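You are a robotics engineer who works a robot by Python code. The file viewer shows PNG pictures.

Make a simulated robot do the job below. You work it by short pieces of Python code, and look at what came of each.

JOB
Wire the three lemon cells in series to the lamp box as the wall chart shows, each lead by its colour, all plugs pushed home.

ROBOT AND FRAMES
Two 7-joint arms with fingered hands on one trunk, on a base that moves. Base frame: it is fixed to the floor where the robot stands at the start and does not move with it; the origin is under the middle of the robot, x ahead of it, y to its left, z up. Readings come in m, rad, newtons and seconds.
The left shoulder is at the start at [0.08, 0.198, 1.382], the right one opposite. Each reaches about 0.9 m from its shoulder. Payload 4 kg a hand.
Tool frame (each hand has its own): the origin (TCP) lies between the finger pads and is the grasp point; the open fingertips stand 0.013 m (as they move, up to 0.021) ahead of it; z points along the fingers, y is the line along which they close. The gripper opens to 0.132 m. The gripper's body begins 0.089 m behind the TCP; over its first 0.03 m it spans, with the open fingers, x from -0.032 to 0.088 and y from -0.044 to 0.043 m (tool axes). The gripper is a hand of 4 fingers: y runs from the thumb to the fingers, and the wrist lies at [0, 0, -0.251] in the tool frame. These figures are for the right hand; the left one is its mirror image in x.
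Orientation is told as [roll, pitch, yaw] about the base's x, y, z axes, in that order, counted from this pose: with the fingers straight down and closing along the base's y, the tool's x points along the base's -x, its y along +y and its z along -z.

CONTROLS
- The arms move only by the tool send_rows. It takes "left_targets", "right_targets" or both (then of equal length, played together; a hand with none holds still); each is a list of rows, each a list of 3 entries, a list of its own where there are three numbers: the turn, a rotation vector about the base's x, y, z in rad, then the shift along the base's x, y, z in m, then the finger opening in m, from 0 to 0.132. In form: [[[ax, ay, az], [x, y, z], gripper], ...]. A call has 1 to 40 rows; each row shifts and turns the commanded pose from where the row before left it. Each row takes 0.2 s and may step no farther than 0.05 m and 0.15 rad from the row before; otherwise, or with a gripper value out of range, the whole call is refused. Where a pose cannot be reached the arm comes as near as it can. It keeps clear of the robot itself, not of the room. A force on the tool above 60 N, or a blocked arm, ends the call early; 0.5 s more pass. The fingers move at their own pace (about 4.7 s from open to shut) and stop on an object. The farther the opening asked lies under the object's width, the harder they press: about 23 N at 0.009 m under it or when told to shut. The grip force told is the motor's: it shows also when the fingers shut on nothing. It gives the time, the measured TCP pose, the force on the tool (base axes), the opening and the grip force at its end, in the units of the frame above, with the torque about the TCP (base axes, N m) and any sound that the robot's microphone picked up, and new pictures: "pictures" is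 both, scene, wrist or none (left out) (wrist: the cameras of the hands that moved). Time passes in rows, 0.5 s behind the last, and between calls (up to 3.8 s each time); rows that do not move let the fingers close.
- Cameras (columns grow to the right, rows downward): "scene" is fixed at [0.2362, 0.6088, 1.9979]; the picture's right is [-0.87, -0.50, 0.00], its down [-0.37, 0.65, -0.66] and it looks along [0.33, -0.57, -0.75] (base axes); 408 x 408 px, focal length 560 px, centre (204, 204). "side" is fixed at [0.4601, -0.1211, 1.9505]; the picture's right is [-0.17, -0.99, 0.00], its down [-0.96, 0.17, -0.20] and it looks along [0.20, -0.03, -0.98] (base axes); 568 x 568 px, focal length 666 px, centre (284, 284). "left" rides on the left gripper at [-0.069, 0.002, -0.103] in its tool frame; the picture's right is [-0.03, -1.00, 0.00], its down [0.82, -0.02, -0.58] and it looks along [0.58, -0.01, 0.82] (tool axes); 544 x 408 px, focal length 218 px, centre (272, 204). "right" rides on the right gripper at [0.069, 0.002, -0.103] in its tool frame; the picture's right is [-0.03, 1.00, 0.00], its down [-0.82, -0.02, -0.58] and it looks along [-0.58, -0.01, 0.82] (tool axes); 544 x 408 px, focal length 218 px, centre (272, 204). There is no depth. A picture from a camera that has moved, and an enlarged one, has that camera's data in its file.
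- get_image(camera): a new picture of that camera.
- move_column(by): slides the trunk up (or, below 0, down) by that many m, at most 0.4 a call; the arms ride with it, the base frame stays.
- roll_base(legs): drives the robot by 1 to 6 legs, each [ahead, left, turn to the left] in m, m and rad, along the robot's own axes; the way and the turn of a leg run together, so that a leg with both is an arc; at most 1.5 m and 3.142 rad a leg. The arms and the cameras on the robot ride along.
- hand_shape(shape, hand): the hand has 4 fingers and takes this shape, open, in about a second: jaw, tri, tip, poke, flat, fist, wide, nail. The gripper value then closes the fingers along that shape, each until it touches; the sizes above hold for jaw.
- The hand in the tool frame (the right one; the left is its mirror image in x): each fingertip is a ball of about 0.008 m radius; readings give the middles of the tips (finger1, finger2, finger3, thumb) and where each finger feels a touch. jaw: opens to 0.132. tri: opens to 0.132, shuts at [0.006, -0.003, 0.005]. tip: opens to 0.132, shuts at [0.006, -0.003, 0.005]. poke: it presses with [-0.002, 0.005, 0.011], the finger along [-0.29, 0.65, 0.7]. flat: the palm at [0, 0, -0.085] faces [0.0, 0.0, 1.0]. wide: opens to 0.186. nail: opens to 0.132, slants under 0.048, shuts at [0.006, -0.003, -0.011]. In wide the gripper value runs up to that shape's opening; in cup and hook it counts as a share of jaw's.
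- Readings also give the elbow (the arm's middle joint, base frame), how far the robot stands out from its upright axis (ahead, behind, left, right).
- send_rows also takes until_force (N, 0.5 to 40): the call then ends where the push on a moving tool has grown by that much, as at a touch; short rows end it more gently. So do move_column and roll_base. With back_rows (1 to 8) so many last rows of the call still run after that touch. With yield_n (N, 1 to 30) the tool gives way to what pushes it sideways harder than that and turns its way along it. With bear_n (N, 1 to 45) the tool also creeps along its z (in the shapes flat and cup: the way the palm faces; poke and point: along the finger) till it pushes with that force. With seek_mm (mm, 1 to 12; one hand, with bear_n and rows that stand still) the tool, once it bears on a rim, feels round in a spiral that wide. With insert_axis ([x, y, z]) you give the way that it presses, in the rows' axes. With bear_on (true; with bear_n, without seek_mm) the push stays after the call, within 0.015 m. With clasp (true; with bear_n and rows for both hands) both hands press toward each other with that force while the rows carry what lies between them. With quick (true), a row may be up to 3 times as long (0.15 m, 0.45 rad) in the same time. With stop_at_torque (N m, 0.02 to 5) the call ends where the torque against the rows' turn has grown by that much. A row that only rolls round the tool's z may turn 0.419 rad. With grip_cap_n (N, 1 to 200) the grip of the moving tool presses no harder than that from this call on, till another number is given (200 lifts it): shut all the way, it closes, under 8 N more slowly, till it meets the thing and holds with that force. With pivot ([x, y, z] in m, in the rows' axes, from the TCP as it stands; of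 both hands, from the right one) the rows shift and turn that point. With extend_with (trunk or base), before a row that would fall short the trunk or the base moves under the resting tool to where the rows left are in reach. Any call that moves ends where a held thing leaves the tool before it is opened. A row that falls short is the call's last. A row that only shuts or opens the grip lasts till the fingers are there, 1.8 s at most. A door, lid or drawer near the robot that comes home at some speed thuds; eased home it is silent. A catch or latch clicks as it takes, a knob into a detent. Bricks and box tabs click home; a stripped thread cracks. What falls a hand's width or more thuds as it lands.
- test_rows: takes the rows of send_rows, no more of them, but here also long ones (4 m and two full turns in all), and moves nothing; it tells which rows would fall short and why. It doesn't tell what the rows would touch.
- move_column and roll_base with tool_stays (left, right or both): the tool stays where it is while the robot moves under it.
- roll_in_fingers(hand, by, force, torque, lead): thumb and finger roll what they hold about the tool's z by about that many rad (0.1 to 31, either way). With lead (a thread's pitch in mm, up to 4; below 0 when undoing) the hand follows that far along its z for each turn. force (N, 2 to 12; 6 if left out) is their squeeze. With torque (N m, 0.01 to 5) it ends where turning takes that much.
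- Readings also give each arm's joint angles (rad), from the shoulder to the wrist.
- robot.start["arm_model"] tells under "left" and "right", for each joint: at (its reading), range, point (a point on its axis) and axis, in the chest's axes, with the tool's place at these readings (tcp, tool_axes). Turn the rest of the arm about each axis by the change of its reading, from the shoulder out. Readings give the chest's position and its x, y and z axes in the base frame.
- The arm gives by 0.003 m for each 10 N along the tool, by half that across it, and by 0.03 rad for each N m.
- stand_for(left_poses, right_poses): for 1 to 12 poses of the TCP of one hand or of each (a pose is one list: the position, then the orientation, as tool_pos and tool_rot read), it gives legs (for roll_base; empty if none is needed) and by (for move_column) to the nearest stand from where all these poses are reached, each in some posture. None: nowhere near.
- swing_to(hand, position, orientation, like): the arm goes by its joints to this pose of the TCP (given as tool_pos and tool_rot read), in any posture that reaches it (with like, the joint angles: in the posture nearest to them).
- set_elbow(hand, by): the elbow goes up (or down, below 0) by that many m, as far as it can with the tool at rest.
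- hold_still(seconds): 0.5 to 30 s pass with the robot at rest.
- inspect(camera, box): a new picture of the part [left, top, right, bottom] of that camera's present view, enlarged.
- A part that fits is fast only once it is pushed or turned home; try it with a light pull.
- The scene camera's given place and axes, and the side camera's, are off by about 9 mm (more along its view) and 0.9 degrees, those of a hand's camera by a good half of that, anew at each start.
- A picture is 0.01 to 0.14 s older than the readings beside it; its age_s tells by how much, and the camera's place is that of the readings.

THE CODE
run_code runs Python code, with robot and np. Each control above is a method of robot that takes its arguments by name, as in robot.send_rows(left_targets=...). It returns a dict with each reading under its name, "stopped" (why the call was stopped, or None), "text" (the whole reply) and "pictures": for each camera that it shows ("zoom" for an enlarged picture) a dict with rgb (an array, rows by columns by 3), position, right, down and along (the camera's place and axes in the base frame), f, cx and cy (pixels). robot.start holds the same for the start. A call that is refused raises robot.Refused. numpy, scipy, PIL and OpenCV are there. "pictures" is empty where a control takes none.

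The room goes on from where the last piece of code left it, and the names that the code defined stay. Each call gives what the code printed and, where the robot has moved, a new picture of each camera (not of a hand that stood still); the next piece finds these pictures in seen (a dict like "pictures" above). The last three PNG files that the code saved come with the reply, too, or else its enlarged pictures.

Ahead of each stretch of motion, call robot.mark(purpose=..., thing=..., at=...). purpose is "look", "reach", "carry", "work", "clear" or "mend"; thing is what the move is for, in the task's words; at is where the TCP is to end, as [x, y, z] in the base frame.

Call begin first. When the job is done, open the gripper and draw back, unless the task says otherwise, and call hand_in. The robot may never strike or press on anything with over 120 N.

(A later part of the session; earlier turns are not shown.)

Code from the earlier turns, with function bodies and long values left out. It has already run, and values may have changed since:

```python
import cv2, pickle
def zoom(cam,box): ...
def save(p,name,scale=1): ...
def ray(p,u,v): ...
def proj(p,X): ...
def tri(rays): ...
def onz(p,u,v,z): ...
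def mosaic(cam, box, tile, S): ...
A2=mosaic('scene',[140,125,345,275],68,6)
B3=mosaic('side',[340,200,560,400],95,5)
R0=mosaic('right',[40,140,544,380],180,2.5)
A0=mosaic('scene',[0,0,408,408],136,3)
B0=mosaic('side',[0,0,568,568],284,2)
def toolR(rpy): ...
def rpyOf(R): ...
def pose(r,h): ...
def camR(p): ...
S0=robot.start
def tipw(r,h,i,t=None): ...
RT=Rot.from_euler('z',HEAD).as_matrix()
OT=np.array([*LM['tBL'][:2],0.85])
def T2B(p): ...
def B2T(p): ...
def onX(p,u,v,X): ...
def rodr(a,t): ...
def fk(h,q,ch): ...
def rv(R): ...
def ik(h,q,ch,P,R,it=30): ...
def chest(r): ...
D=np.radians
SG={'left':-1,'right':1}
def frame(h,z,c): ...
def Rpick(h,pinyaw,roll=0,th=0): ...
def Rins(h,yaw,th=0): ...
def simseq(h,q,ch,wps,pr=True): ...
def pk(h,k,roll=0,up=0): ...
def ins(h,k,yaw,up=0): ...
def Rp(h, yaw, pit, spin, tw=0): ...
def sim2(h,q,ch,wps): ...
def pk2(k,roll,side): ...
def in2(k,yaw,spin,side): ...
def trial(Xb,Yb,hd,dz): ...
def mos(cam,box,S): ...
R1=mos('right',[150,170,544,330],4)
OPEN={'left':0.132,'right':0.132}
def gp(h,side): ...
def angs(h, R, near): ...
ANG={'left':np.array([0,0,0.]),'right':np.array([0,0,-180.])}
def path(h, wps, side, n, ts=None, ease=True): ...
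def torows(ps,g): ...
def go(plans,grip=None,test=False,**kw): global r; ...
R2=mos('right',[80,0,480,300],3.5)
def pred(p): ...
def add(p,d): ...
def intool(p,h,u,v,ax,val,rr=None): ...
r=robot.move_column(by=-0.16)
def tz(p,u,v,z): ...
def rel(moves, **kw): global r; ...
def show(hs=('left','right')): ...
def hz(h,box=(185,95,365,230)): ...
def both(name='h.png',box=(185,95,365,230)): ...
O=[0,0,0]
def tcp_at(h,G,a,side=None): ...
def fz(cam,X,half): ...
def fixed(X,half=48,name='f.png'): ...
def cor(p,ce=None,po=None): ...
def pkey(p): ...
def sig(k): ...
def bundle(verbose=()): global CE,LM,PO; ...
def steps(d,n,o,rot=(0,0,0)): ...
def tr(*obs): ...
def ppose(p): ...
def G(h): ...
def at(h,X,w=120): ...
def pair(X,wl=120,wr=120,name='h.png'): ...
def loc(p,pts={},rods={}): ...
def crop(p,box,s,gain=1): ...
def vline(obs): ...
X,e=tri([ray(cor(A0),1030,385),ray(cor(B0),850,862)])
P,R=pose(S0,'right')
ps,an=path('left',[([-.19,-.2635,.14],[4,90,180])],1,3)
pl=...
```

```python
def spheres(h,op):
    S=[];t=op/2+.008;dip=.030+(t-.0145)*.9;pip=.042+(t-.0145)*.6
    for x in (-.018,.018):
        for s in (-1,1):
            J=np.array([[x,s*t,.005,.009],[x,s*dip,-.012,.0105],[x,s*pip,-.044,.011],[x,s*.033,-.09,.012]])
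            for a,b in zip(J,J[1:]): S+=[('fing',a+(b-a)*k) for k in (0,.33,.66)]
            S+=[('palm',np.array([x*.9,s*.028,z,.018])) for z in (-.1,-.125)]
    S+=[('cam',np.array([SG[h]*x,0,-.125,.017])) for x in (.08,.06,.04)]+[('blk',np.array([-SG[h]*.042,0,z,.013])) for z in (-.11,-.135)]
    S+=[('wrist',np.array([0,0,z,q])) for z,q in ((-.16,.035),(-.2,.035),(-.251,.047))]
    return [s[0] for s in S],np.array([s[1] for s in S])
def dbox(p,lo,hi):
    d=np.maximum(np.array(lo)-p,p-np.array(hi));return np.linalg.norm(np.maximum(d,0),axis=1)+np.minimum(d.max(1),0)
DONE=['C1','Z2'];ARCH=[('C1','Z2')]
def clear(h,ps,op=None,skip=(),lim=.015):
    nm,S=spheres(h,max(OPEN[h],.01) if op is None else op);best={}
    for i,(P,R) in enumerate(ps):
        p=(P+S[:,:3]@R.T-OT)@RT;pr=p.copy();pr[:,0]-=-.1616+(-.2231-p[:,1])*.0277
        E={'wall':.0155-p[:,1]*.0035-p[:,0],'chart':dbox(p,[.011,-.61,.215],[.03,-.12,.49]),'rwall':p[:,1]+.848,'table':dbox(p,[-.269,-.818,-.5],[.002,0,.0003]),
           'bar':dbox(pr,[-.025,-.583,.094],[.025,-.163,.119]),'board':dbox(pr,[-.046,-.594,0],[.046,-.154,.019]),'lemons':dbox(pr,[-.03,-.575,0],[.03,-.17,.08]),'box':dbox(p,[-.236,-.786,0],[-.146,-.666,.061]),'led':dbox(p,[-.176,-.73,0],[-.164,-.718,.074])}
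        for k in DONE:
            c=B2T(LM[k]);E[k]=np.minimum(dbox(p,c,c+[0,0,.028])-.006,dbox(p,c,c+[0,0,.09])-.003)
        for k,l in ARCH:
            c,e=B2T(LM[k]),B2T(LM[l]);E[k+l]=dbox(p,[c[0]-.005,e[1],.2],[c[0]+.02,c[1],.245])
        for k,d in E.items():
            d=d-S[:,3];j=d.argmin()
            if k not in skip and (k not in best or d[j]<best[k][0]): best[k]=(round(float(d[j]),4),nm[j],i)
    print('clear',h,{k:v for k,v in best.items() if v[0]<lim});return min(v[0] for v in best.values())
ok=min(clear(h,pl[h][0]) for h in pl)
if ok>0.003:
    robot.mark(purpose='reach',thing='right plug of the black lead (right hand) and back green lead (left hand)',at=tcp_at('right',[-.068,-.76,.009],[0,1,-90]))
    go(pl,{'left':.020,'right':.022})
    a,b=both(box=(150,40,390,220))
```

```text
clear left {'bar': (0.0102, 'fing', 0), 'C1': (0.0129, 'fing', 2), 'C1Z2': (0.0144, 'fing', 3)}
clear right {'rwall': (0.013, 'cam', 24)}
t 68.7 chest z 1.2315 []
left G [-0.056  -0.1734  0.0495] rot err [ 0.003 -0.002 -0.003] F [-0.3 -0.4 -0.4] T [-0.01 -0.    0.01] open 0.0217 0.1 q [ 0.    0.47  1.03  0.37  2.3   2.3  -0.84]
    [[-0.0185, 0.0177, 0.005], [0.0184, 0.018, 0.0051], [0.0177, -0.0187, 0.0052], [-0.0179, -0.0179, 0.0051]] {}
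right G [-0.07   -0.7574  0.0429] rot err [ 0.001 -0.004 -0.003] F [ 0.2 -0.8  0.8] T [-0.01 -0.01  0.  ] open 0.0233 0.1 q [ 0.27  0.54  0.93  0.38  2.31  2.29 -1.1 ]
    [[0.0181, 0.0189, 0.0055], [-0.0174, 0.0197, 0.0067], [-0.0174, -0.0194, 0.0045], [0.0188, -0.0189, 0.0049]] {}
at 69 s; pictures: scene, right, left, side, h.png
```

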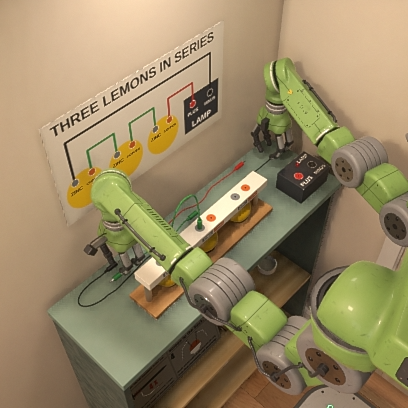

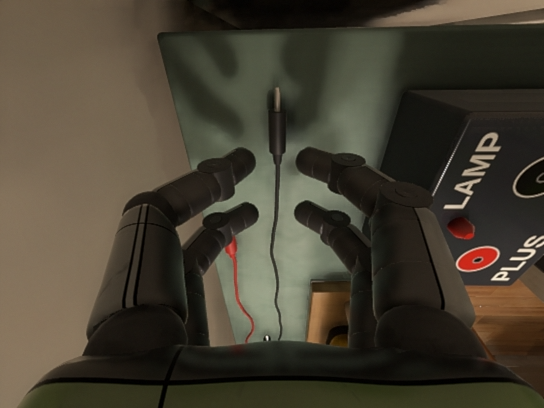

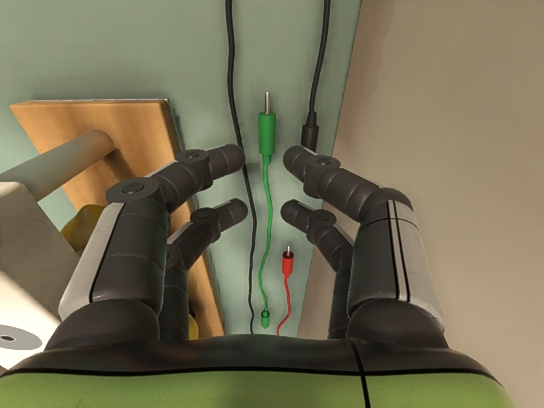

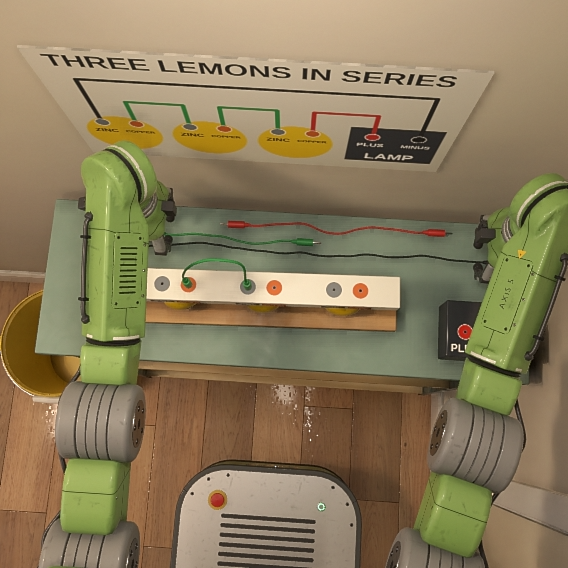

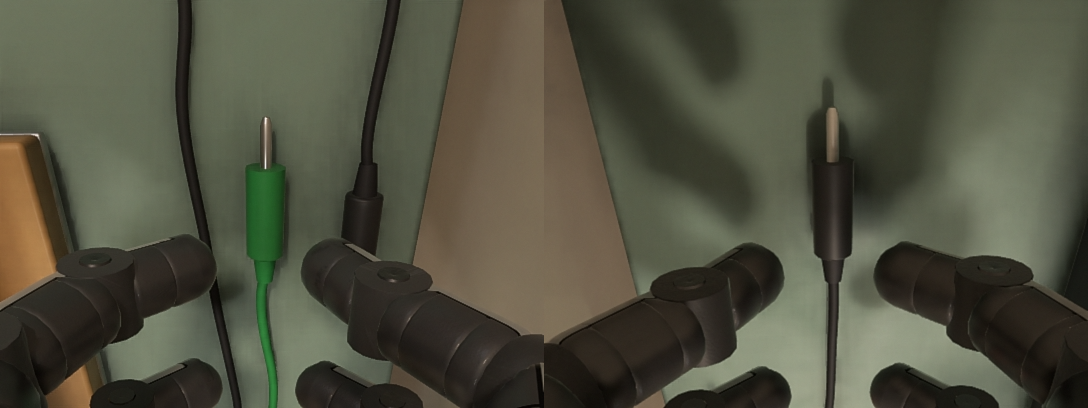

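```python
kf=tz(b,833-544,162,.0063);print('kR',tz(b,832-544,107,.0063).round(4),kf.round(4),tz(b,833.5-544,257,.0063).round(4))
print('g2L',tz(a,266,117,.0063).round(4),tz(a,266,168,.0063).round(4),tz(a,265.5,257,.0063).round(4))
add(b,{'kR_tip':(832-544,107)});add(a,{'g2L_tip':(266,117)})
R9=hz('right',(384,160,544,280));save(R9,'r9.png')
go({'right':path('right',[([kf[0],kf[1]+.016,.0075],[0,1,-90])],1,7)},until_force=2.5)
b=hz('right');save(b,'h.png')
```

```text
kR [-0.0699 -0.7893  0.0063] [-0.0701 -0.7753  0.0063] [-0.0702 -0.7466  0.0063]
g2L [-0.0535 -0.1468  0.0063] [-0.0533 -0.1605  0.0063] [-0.0531 -0.1886  0.0063]
t 71.0 chest z 1.2315 ["stopped in row 7 (right hand): the force on the tool changed by as much as was asked; the commanded pose now lies on the row's line, as far along as the tool got"]
right G [-0.0699 -0.7587  0.0115] rot err [ 0.003 -0.002 -0.003] F [-0.3 -0.4  0.4] T [0.01 0.01 0.  ] open 0.0233 0.0 q [ 0.27  0.52  0.85  0.42  2.37  2.21 -1.05]
    [[0.0181, 0.0189, 0.0055], [-0.0183, 0.0186, 0.0054], [-0.0174, -0.0194, 0.0045], [0.0188, -0.0189, 0.0049]] {}
at 71 s; pictures: scene, right, side, r9.png, h.png
```

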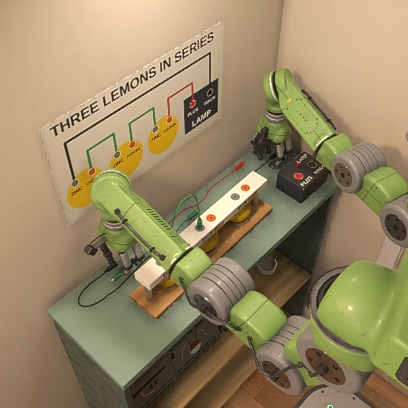

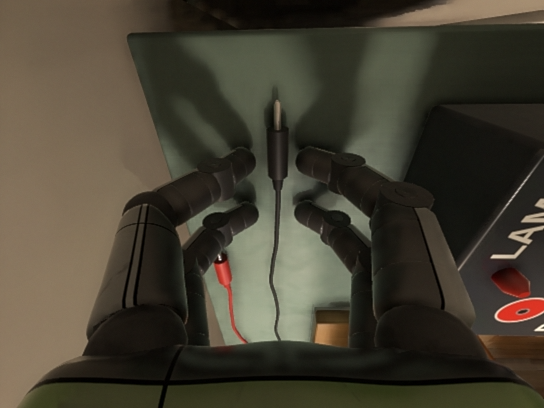

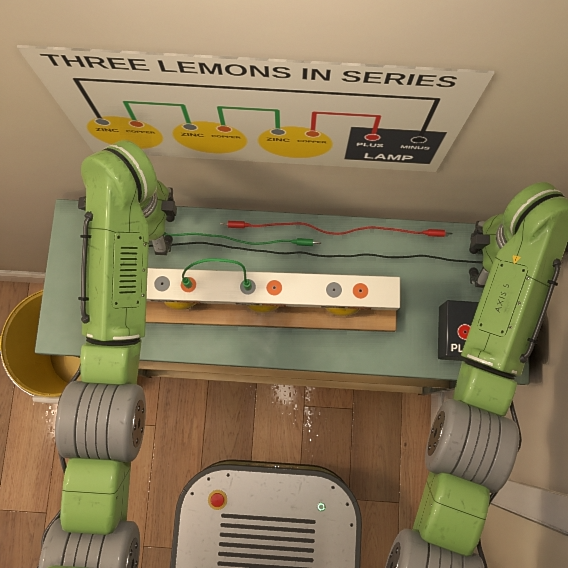

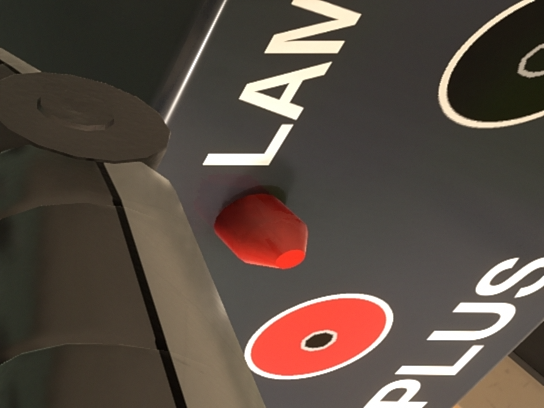

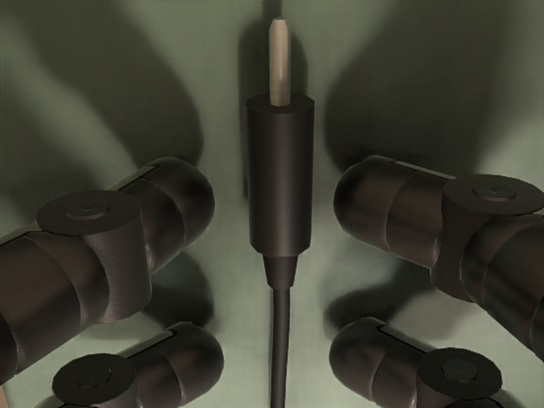

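```python
add(R9,{'P':(319,340),'M':(539,60)})
rel({'right':[([-.0004,0,-.002],.016),([0,0,-.0012],.016),(O,0),(O,0),(O,0)]},grip_cap_n=5)
b=hz('right');save(b,'h.png')
bundle(['P','M','C2','Z3','kR_tip','g2R_tip'])
```

```text
t 72.8 chest z 1.2316 []
right G [-0.0699 -0.7584  0.0084] rot err [-0.001 -0.004 -0.002] F [0.7 0.7 4.5] T [-0.04 -0.02  0.01] open 0.0127 4.9 q [ 0.27  0.52  0.84  0.43  2.37  2.2  -1.04]
    [[0.0187, 0.0106, 0.0042], [-0.0178, 0.0069, 0.0032], [-0.018, -0.0066, 0.0026], [0.0183, -0.0125, 0.0039]] {'right_mean force': [0.38, -0.11, 2.76], 'right_touch': [[0.0175, 0.0055, 0.0069], None, None, [0.0184, -0.0095, 0.0079]]}
bad []
scene [-0.0067 -0.002   0.0067  0.0008 -0.0031  0.0038] [0.0021 0.0019 0.0012 0.0014 0.0016 0.0011]
side [ 0.0049 -0.0019 -0.0033 -0.0038 -0.0065  0.0012] [0.0016 0.0019 0.0007 0.0019 0.0015 0.0011]
left [ 0.0037  0.0027 -0.0044 -0.0076  0.0044  0.0035] [0.0005 0.0005 0.0005 0.0019 0.0021 0.0018]
right [-0.0029  0.003  -0.0054  0.0014  0.0038 -0.0084] [0.0004 0.0005 0.0004 0.0018 0.0014 0.0013]
C2 [-0.1572 -0.3932  0.1185] [0.0003 0.0003 0.0004]
Z3 [-0.1549 -0.4831  0.1185] [0.0004 0.0003 0.0004]
P [-0.1979 -0.6957  0.0607] [0.0005 0.0004 0.0005]
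M [-0.1981 -0.7556  0.0607] [0.0005 0.0005 0.0005]
g2R_tip [-0.0531 -0.4638  0.0061] [0.0006 0.0005 0.0006]
kR_tip [-0.0695 -0.7896  0.0062] [0.0006 0.0006 0.0005]
at 73 s; pictures: scene, right, side, h.png
```

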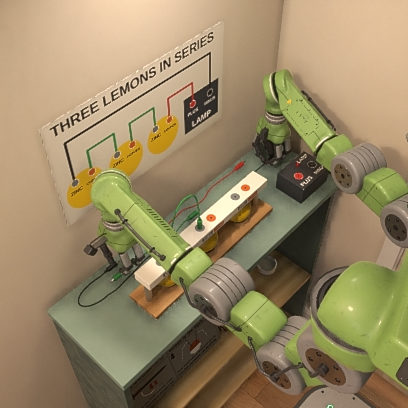

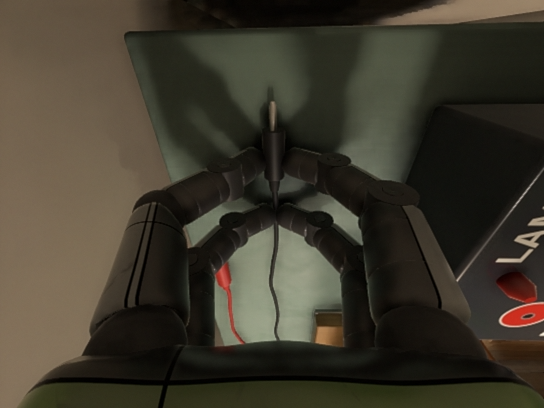

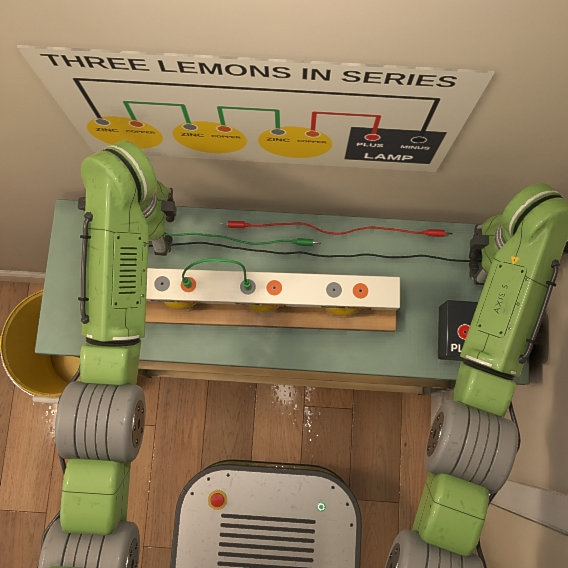

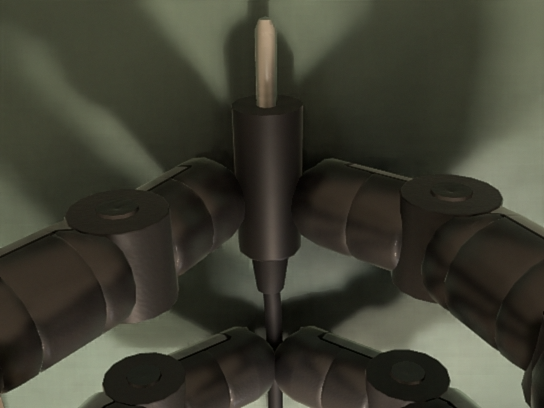

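```python
robot.mark(purpose='carry',thing='black plug to minus socket of the lamp box',at=tcp_at('right',B2T(LM['M'])+[-.005,.002,.026],[-25,90,-180]))
pl={'right':path('right',[([-.074,-.753,.04],[0,4,-90]),([-.11,-.735,.125],[-8,35,-115]),([-.18,-.745,.14],[-20,72,-160]),([-.2028,-.7535,.128],[-25,90,-180])],1,28,ts=[.17,.48,.8,1])}
clear('right',pl['right'][0],skip=['table']);go(pl,test=True)
if 'every row' in robot.test_rows(right_targets=torows(pl['right'][0],0))['text']:
    go(pl)
    R10=mos('right',[180,0,480,220],5);save(R10,'r.png');pred(R10)
```

```text
clear right {'rwall': (0.0107, 'cam', 0)}
max step 0.146 0.014 right hand would fall short: row 27 (row 27: the arm would meet the robot's body; short by 0.003 m and 0.035 rad; the last pose is in reach with the trunk moved by -0.05 m; with extend_with the robot looks for a place from which the rows are in reach)
right fingertips at the last pose, as now bent (base frame): [[0.535, -0.469, 0.977], [0.532, -0.472, 1.013], [0.523, -0.483, 1.013], [0.52, -0.488, 0.976]]
at 73 s; pictures: scene, side
```

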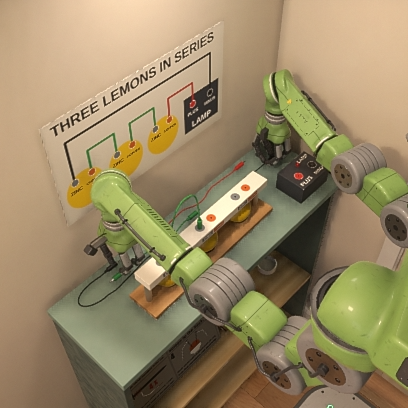

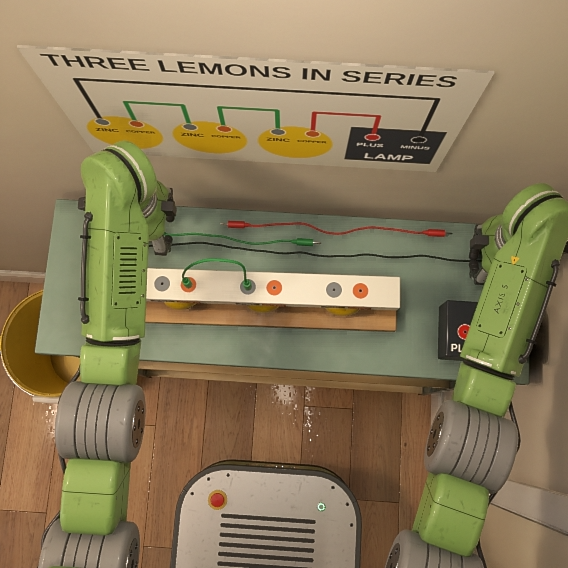

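```python
def tst(h,ps):
    t=robot.test_rows(**{h+'_targets':torows(ps,OPEN[h])})['text'].split('\n')[0];return t
Mq=B2T(LM['M'])
for yw in (-30,-34,-38):
    e=Mq-.0055*np.array([np.cos(D(yw)),np.sin(D(yw)),0])
    ps,an=path('right',[([-.074,-.753,.04],[0,4,-90]),([-.11,-.735,.125],[yw*.4,35,-112]),([-.18,-.745,.14],[yw*.9,72,-157]),(e+[0,0,.067],[yw,90,-180])],1,30,ts=[.17,.48,.8,1])
    ps+=[(ps[-1][0]-[0,0,z],ps[-1][1]) for z in (.02,.04,.053)]
    print(yw,tst('right',ps+[(ps[-1][0]-[0,0,.012],ps[-1][1])]));clear('right',ps[8:])
```

```text
-30 right hand would fall short: row 31, 32, 33, 34 (row 31: the arm would meet the robot's body; short by 0.02 m and 0.0 rad; the last pose is in reach with the trunk moved by -0.1 m; with extend_with the robot looks for a place from which the rows are in reach)
clear right {'box': (0.0027, 'fing', 25), 'led': (0.0136, 'fing', 25)}
-34 right hand would fall short: row 31, 32, 33, 34 (row 31: the arm would meet the robot's body; short by 0.013 m and 0.0 rad; the last pose is in reach with the trunk moved by -0.05 m; with extend_with the robot looks for a place from which the rows are in reach)
clear right {'box': (0.0024, 'fing', 25), 'led': (0.0121, 'fing', 25)}
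-38 every row is in reach
clear right {'box': (0.0024, 'fing', 25), 'led': (0.0107, 'fing', 25)}
at 73 s; pictures: scene, side
```

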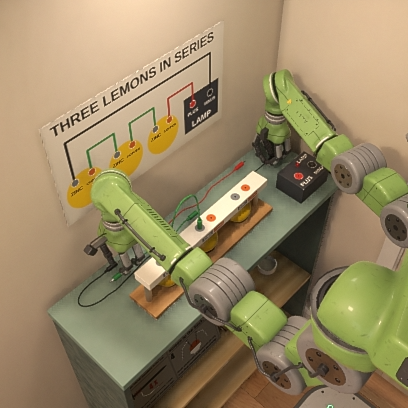

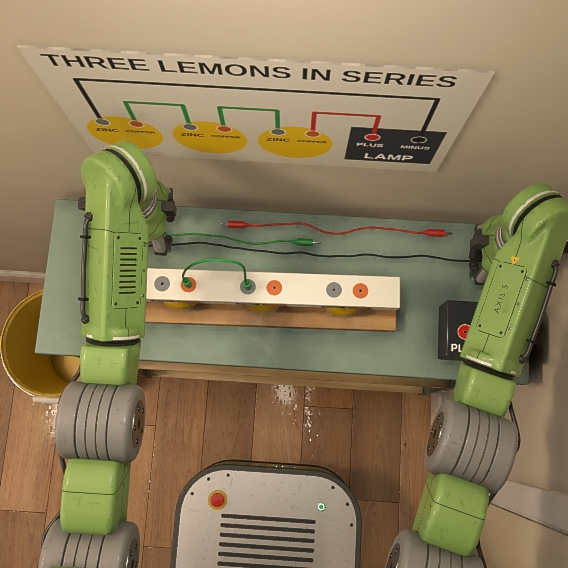

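```python
yw=-39;e=Mq-.005*np.array([np.cos(D(yw)),np.sin(D(yw)),0])
go({'right':path('right',[([-.074,-.753,.04],[0,4,-90]),([-.11,-.735,.125],[yw*.4,35,-112]),([-.18,-.745,.14],[yw*.9,72,-157]),(e+[0,0,.067],[yw,90,-180])],1,32,ts=[.17,.48,.8,1])})
R10=mos('right',[180,0,480,220],5);save(R10,'r.png');pred(R10)
F5=fixed(LM['M']+[0,0,.04],40)
```

```text
t 74.4 chest z 1.2315 ['stopped in row 6 (right hand): the held thing left the tool; the commanded pose is now the measured one']
right G [-0.0731 -0.7532  0.0325] rot err [-0.846  1.656  1.661] F [0.6 0.1 0.6] T [-0.   -0.03  0.02] open 0.0 4.9 q [ 0.27  0.46  0.95  0.44  2.34  2.27 -1.09]
    [[0.0183, 0.0068, 0.0054], [-0.0176, 0.0069, 0.0046], [-0.0185, -0.0082, 0.0049], [0.0192, -0.0071, 0.0064]] {}
right {'kR_tip': [462.0, 425.0]}
at 74 s; pictures: scene, right, side, r.png, f.png
```

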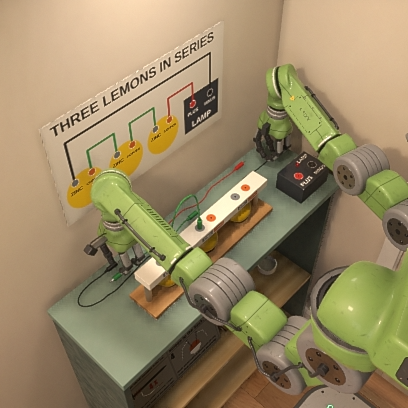

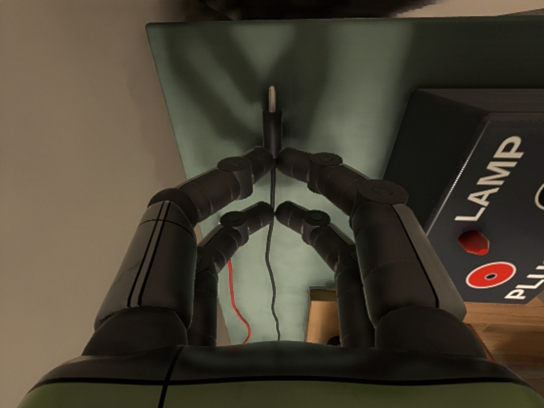

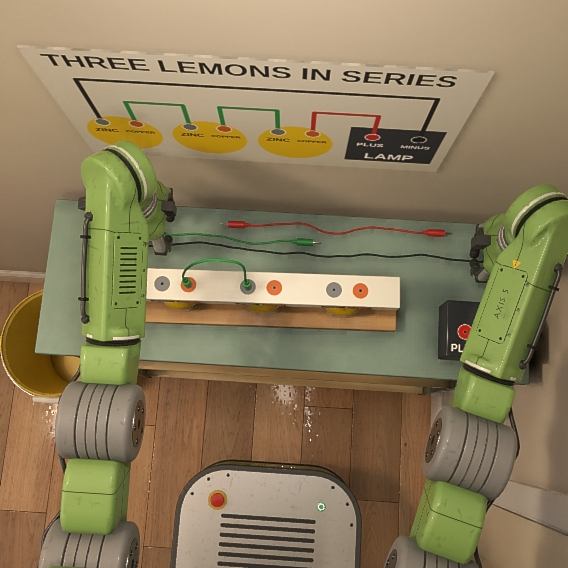

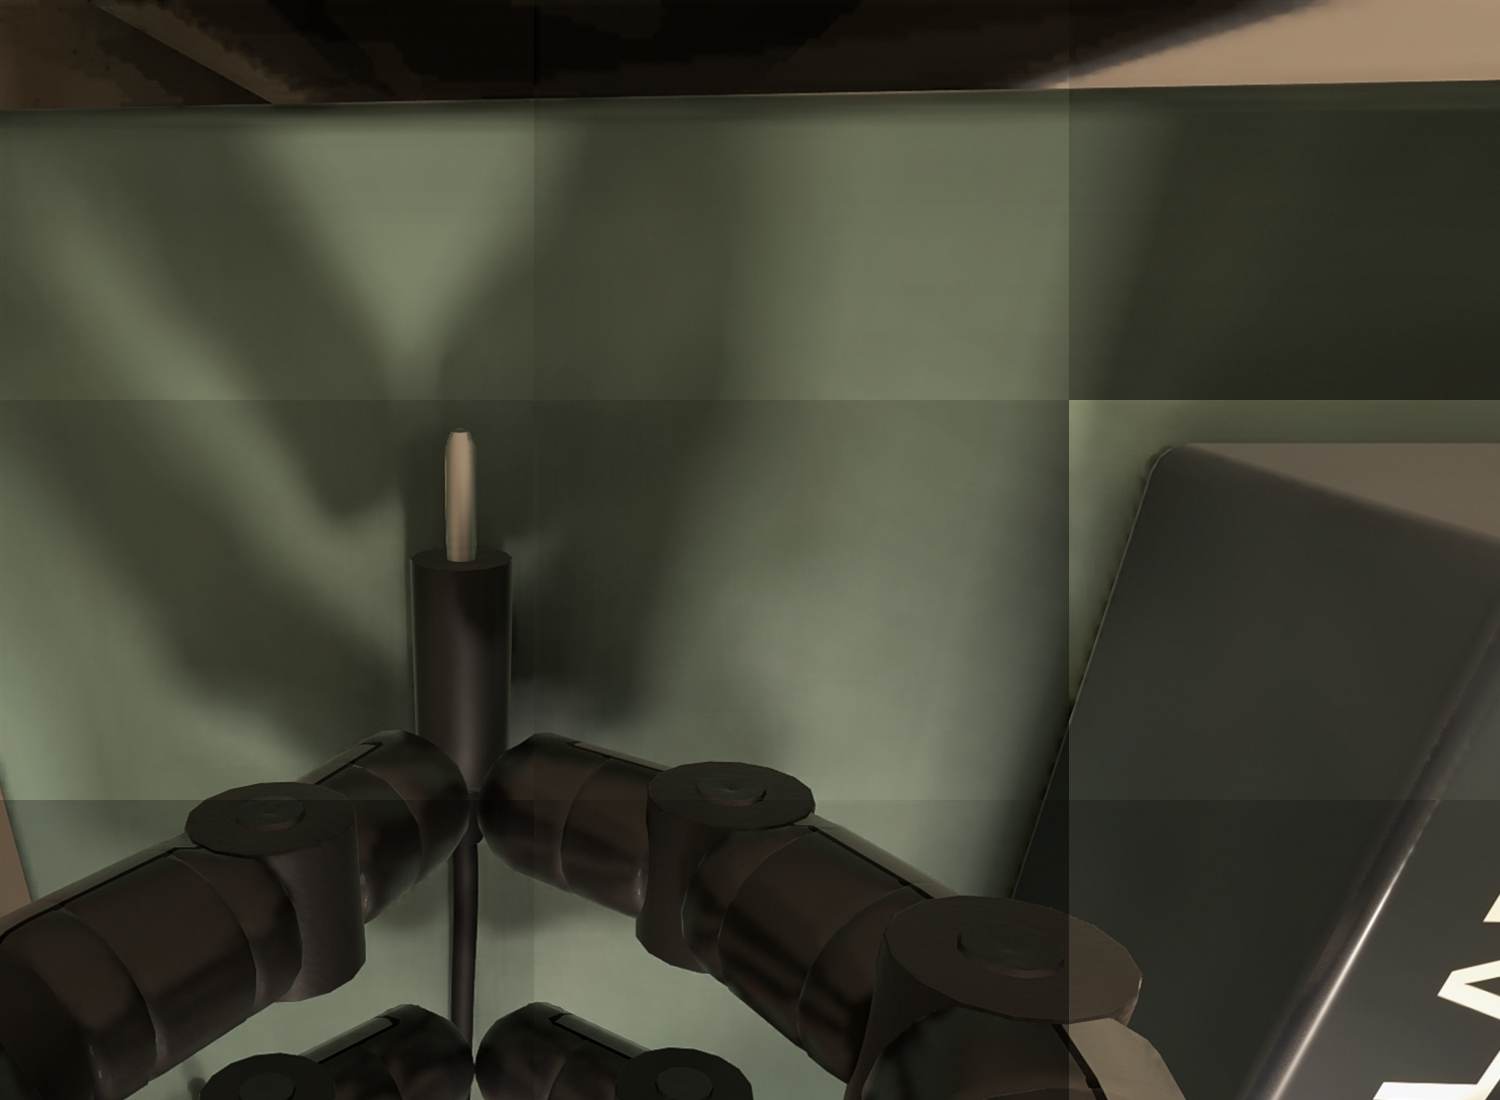

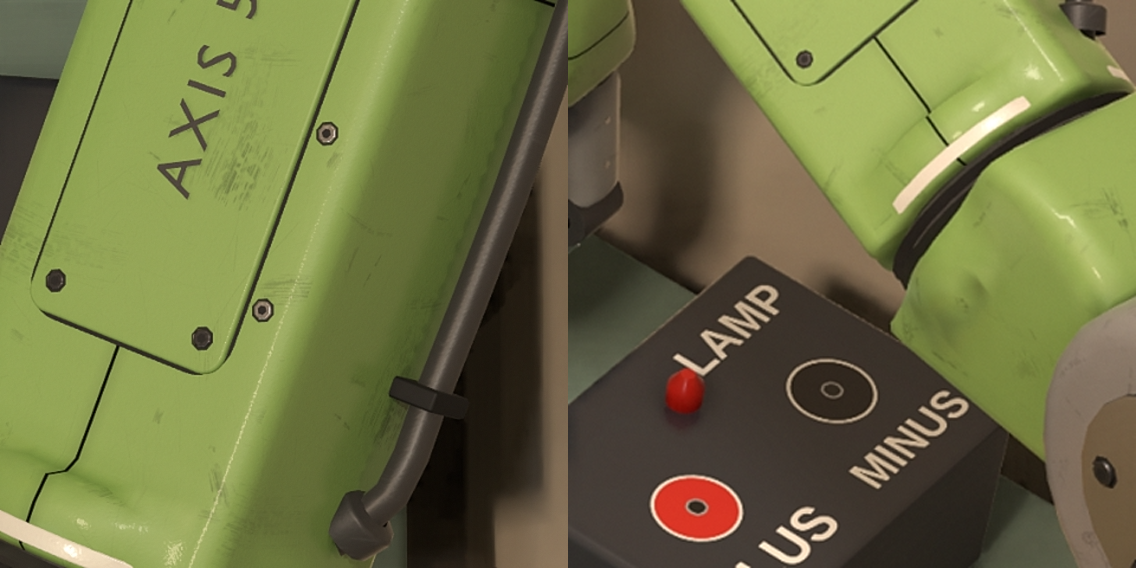

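```python
ANG['right']=angs('right',pose(r,'right')[1],np.array([0,3,-90.]));print(ANG['right']);ANG['right']=np.array([0,3,-90.])
kf=tz(R10,461.5,558,.0063);print(tz(R10,459.5,431,.0063).round(4),kf.round(4))
robot.mark(purpose='mend',thing='right plug of the black lead',at=tcp_at('right',[kf[0],kf[1]+.016,.009],[0,0,-90]))
ps,an=path('right',[([kf[0]-.0003,kf[1]+.016,.024],[0,1,-90]),([kf[0]-.0003,kf[1]+.016,.0092],[0,0,-90])],1,8,ts=[.55,1])
go({'right':(ps,an)},{'right':.018},grip_cap_n=200)
b=hz('right');save(b,'h.png')
```

```text
[  0.19950221   2.80812356 -89.88681836]
[-0.0692 -0.7891  0.0063] [-0.0693 -0.7754  0.0063]
t 76.6 chest z 1.2316 []
right G [-0.0689 -0.7612  0.0089] rot err [-0.006 -0.001 -0.005] F [-0.2 -0.5  2.9] T [0.04 0.04 0.05] open 0.0189 0.1 q [ 0.27  0.56  0.81  0.4   2.35  2.21 -1.05]
    [[0.0183, 0.0156, 0.0054], [-0.0178, 0.0178, 0.0055], [-0.0173, -0.0164, 0.0052], [0.0191, -0.0158, 0.0046]] {'right_touch': [None, [-0.0199, 0.0147, 0.0147], None, None]}
at 77 s; pictures: scene, right, side, h.png
```

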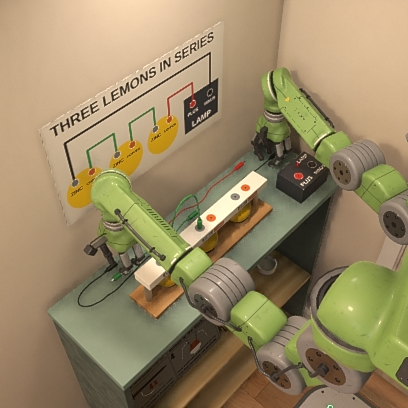

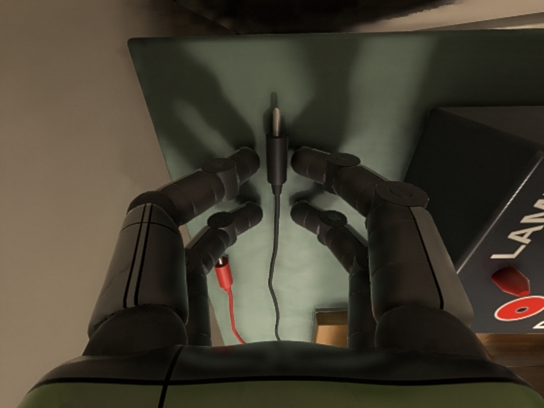

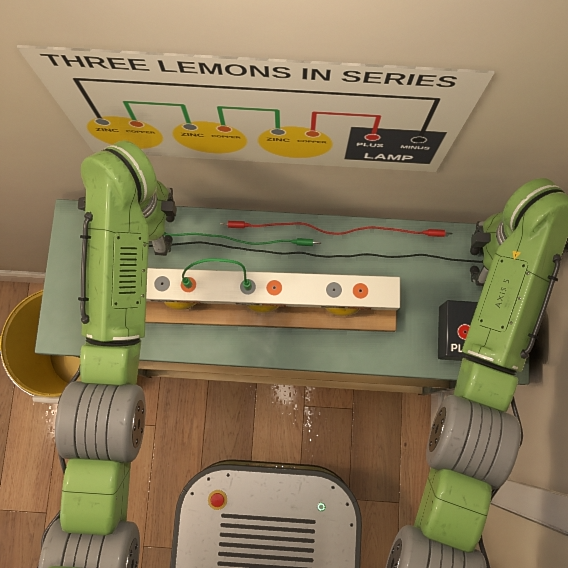

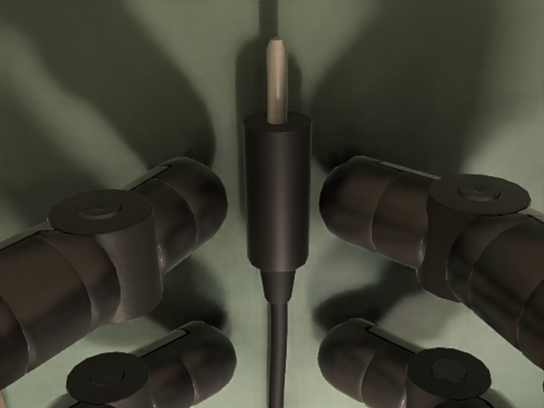

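```python
rel({'right':[([0,.0008,0],.003),(O,.003),(O,.003)]})
b=hz('right');save(b,'h.png')
```

```text
t 78.1 chest z 1.2315 []
right G [-0.0691 -0.7589  0.0088] rot err [-0.006 -0.001 -0.005] F [ 0.5 -0.8  2.4] T [-0.07  0.02  0.01] open 0.0074 12.4 q [ 0.27  0.56  0.82  0.4   2.35  2.21 -1.05]
    [[0.0185, 0.0111, 0.0032], [-0.0176, 0.0062, 0.0032], [-0.0179, -0.005, 0.0032], [0.019, -0.0108, 0.0043]] {'right_mean force': [-0.02, 0.22, 1.53], 'right_touch': [[0.018, 0.0061, 0.006], None, None, [0.0193, -0.0063, 0.0065]]}
at 78 s; pictures: scene, right, side, h.png
```

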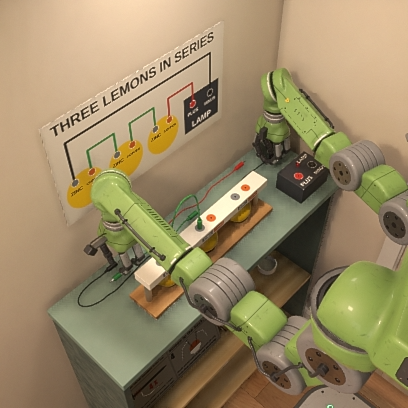

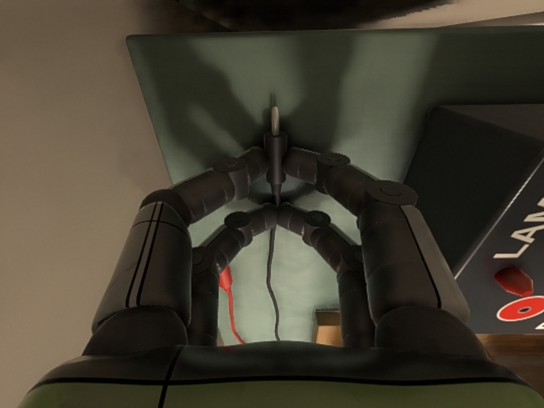

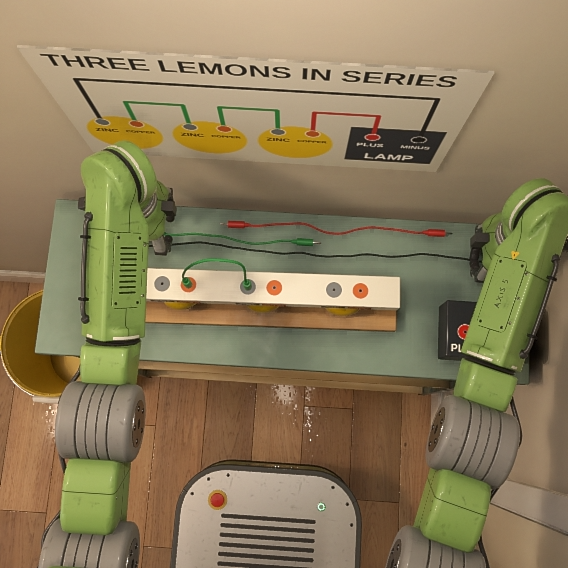

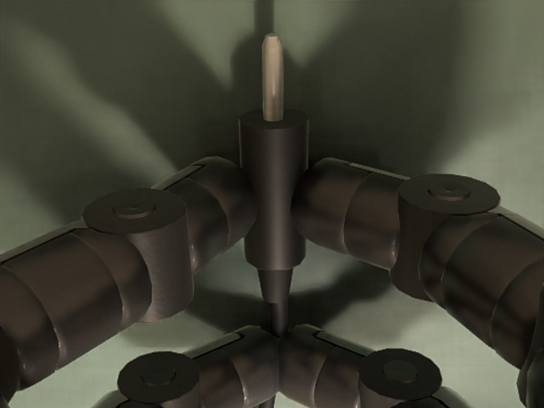

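```python
robot.mark(purpose='carry',thing='black plug to minus socket of the lamp box',at=tcp_at('right',e+[0,0,.026],[yw,90,-180]))
go({'right':path('right',[([-.072,-.756,.04],[0,3,-90])],1,6)})
b=hz('right');save(b,'h.png')
```

```text
t 79.8 chest z 1.2315 []
right G [-0.0717 -0.7561  0.041 ] rot err [0.004 0.003 0.005] F [ 0.4 -0.1 -1.3] T [0.03 0.03 0.  ] open 0.0049 5.5 q [ 0.27  0.48  0.95  0.44  2.33  2.29 -1.11]
    [[0.0178, 0.0109, 0.0053], [-0.0179, 0.0052, 0.004], [-0.0179, -0.005, 0.0032], [0.0191, -0.0112, 0.0048]] {'right_touch': [[0.0185, 0.0058, 0.0066], None, None, [0.0188, -0.0064, 0.0073]]}
at 80 s; pictures: scene, right, side, h.png
```

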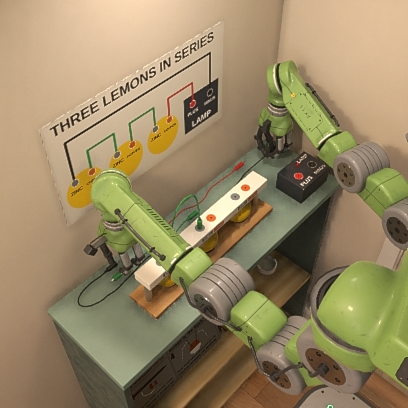

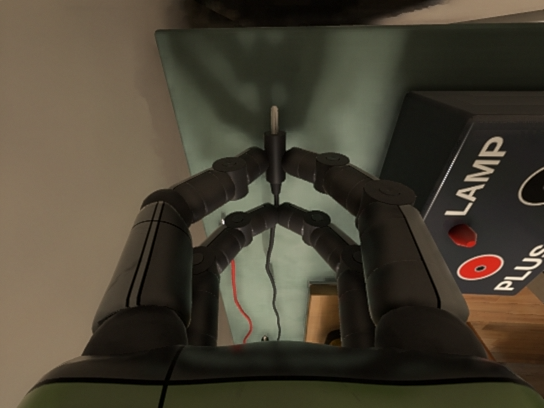

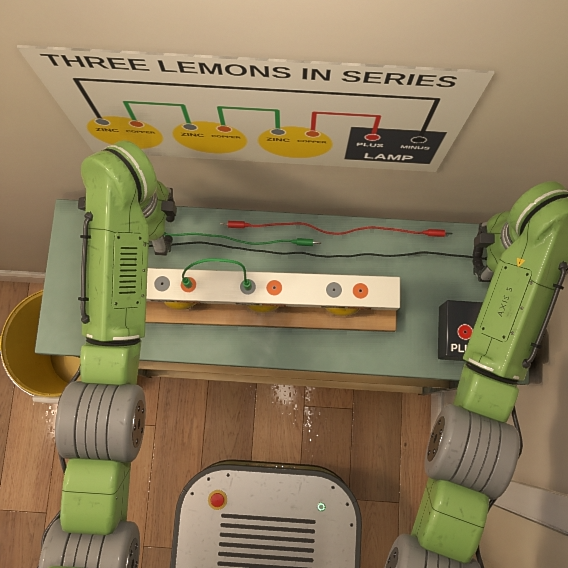

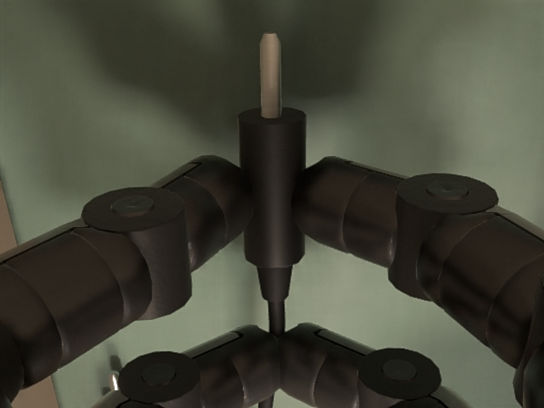

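```python
pl={'right':path('right',[([-.11,-.735,.125],[yw*.4,35,-112]),([-.18,-.745,.14],[yw*.9,72,-157]),(e+[0,0,.067],[yw,90,-180])],1,28,ts=[.36,.75,1])}
t=tst('right',pl['right'][0]);print(t)
if 'every' in t:
    go(pl)
    R10=mos('right',[180,0,480,220],5);save(R10,'r.png');pred(R10)
    F5=fixed(LM['M']+[0,0,.04],40)
```

```text
every row is in reach
t 85.9 chest z 1.2315 []
right G [-0.2032 -0.7512  0.1262] rot err [-0.002 -0.    -0.003] F [-0.9 -0.3 -0.2] T [-0.01  0.02  0.  ] open 0.0042 3.1 q [ 0.   -0.52  0.33  2.15  1.77  0.89  2.34]
    [[0.0177, 0.0124, 0.0053], [-0.018, 0.0073, 0.004], [-0.0179, -0.0055, 0.0041], [0.0194, -0.0111, 0.0059]] {'right_touch': [[0.0195, 0.0056, 0.0079], None, None, [0.0189, -0.0058, 0.0078]]}
right {'M': [460.0, 44.0], 'boxBR': [523.0, 84.0]}
at 86 s; pictures: scene, right, side, r.png, f.png
```

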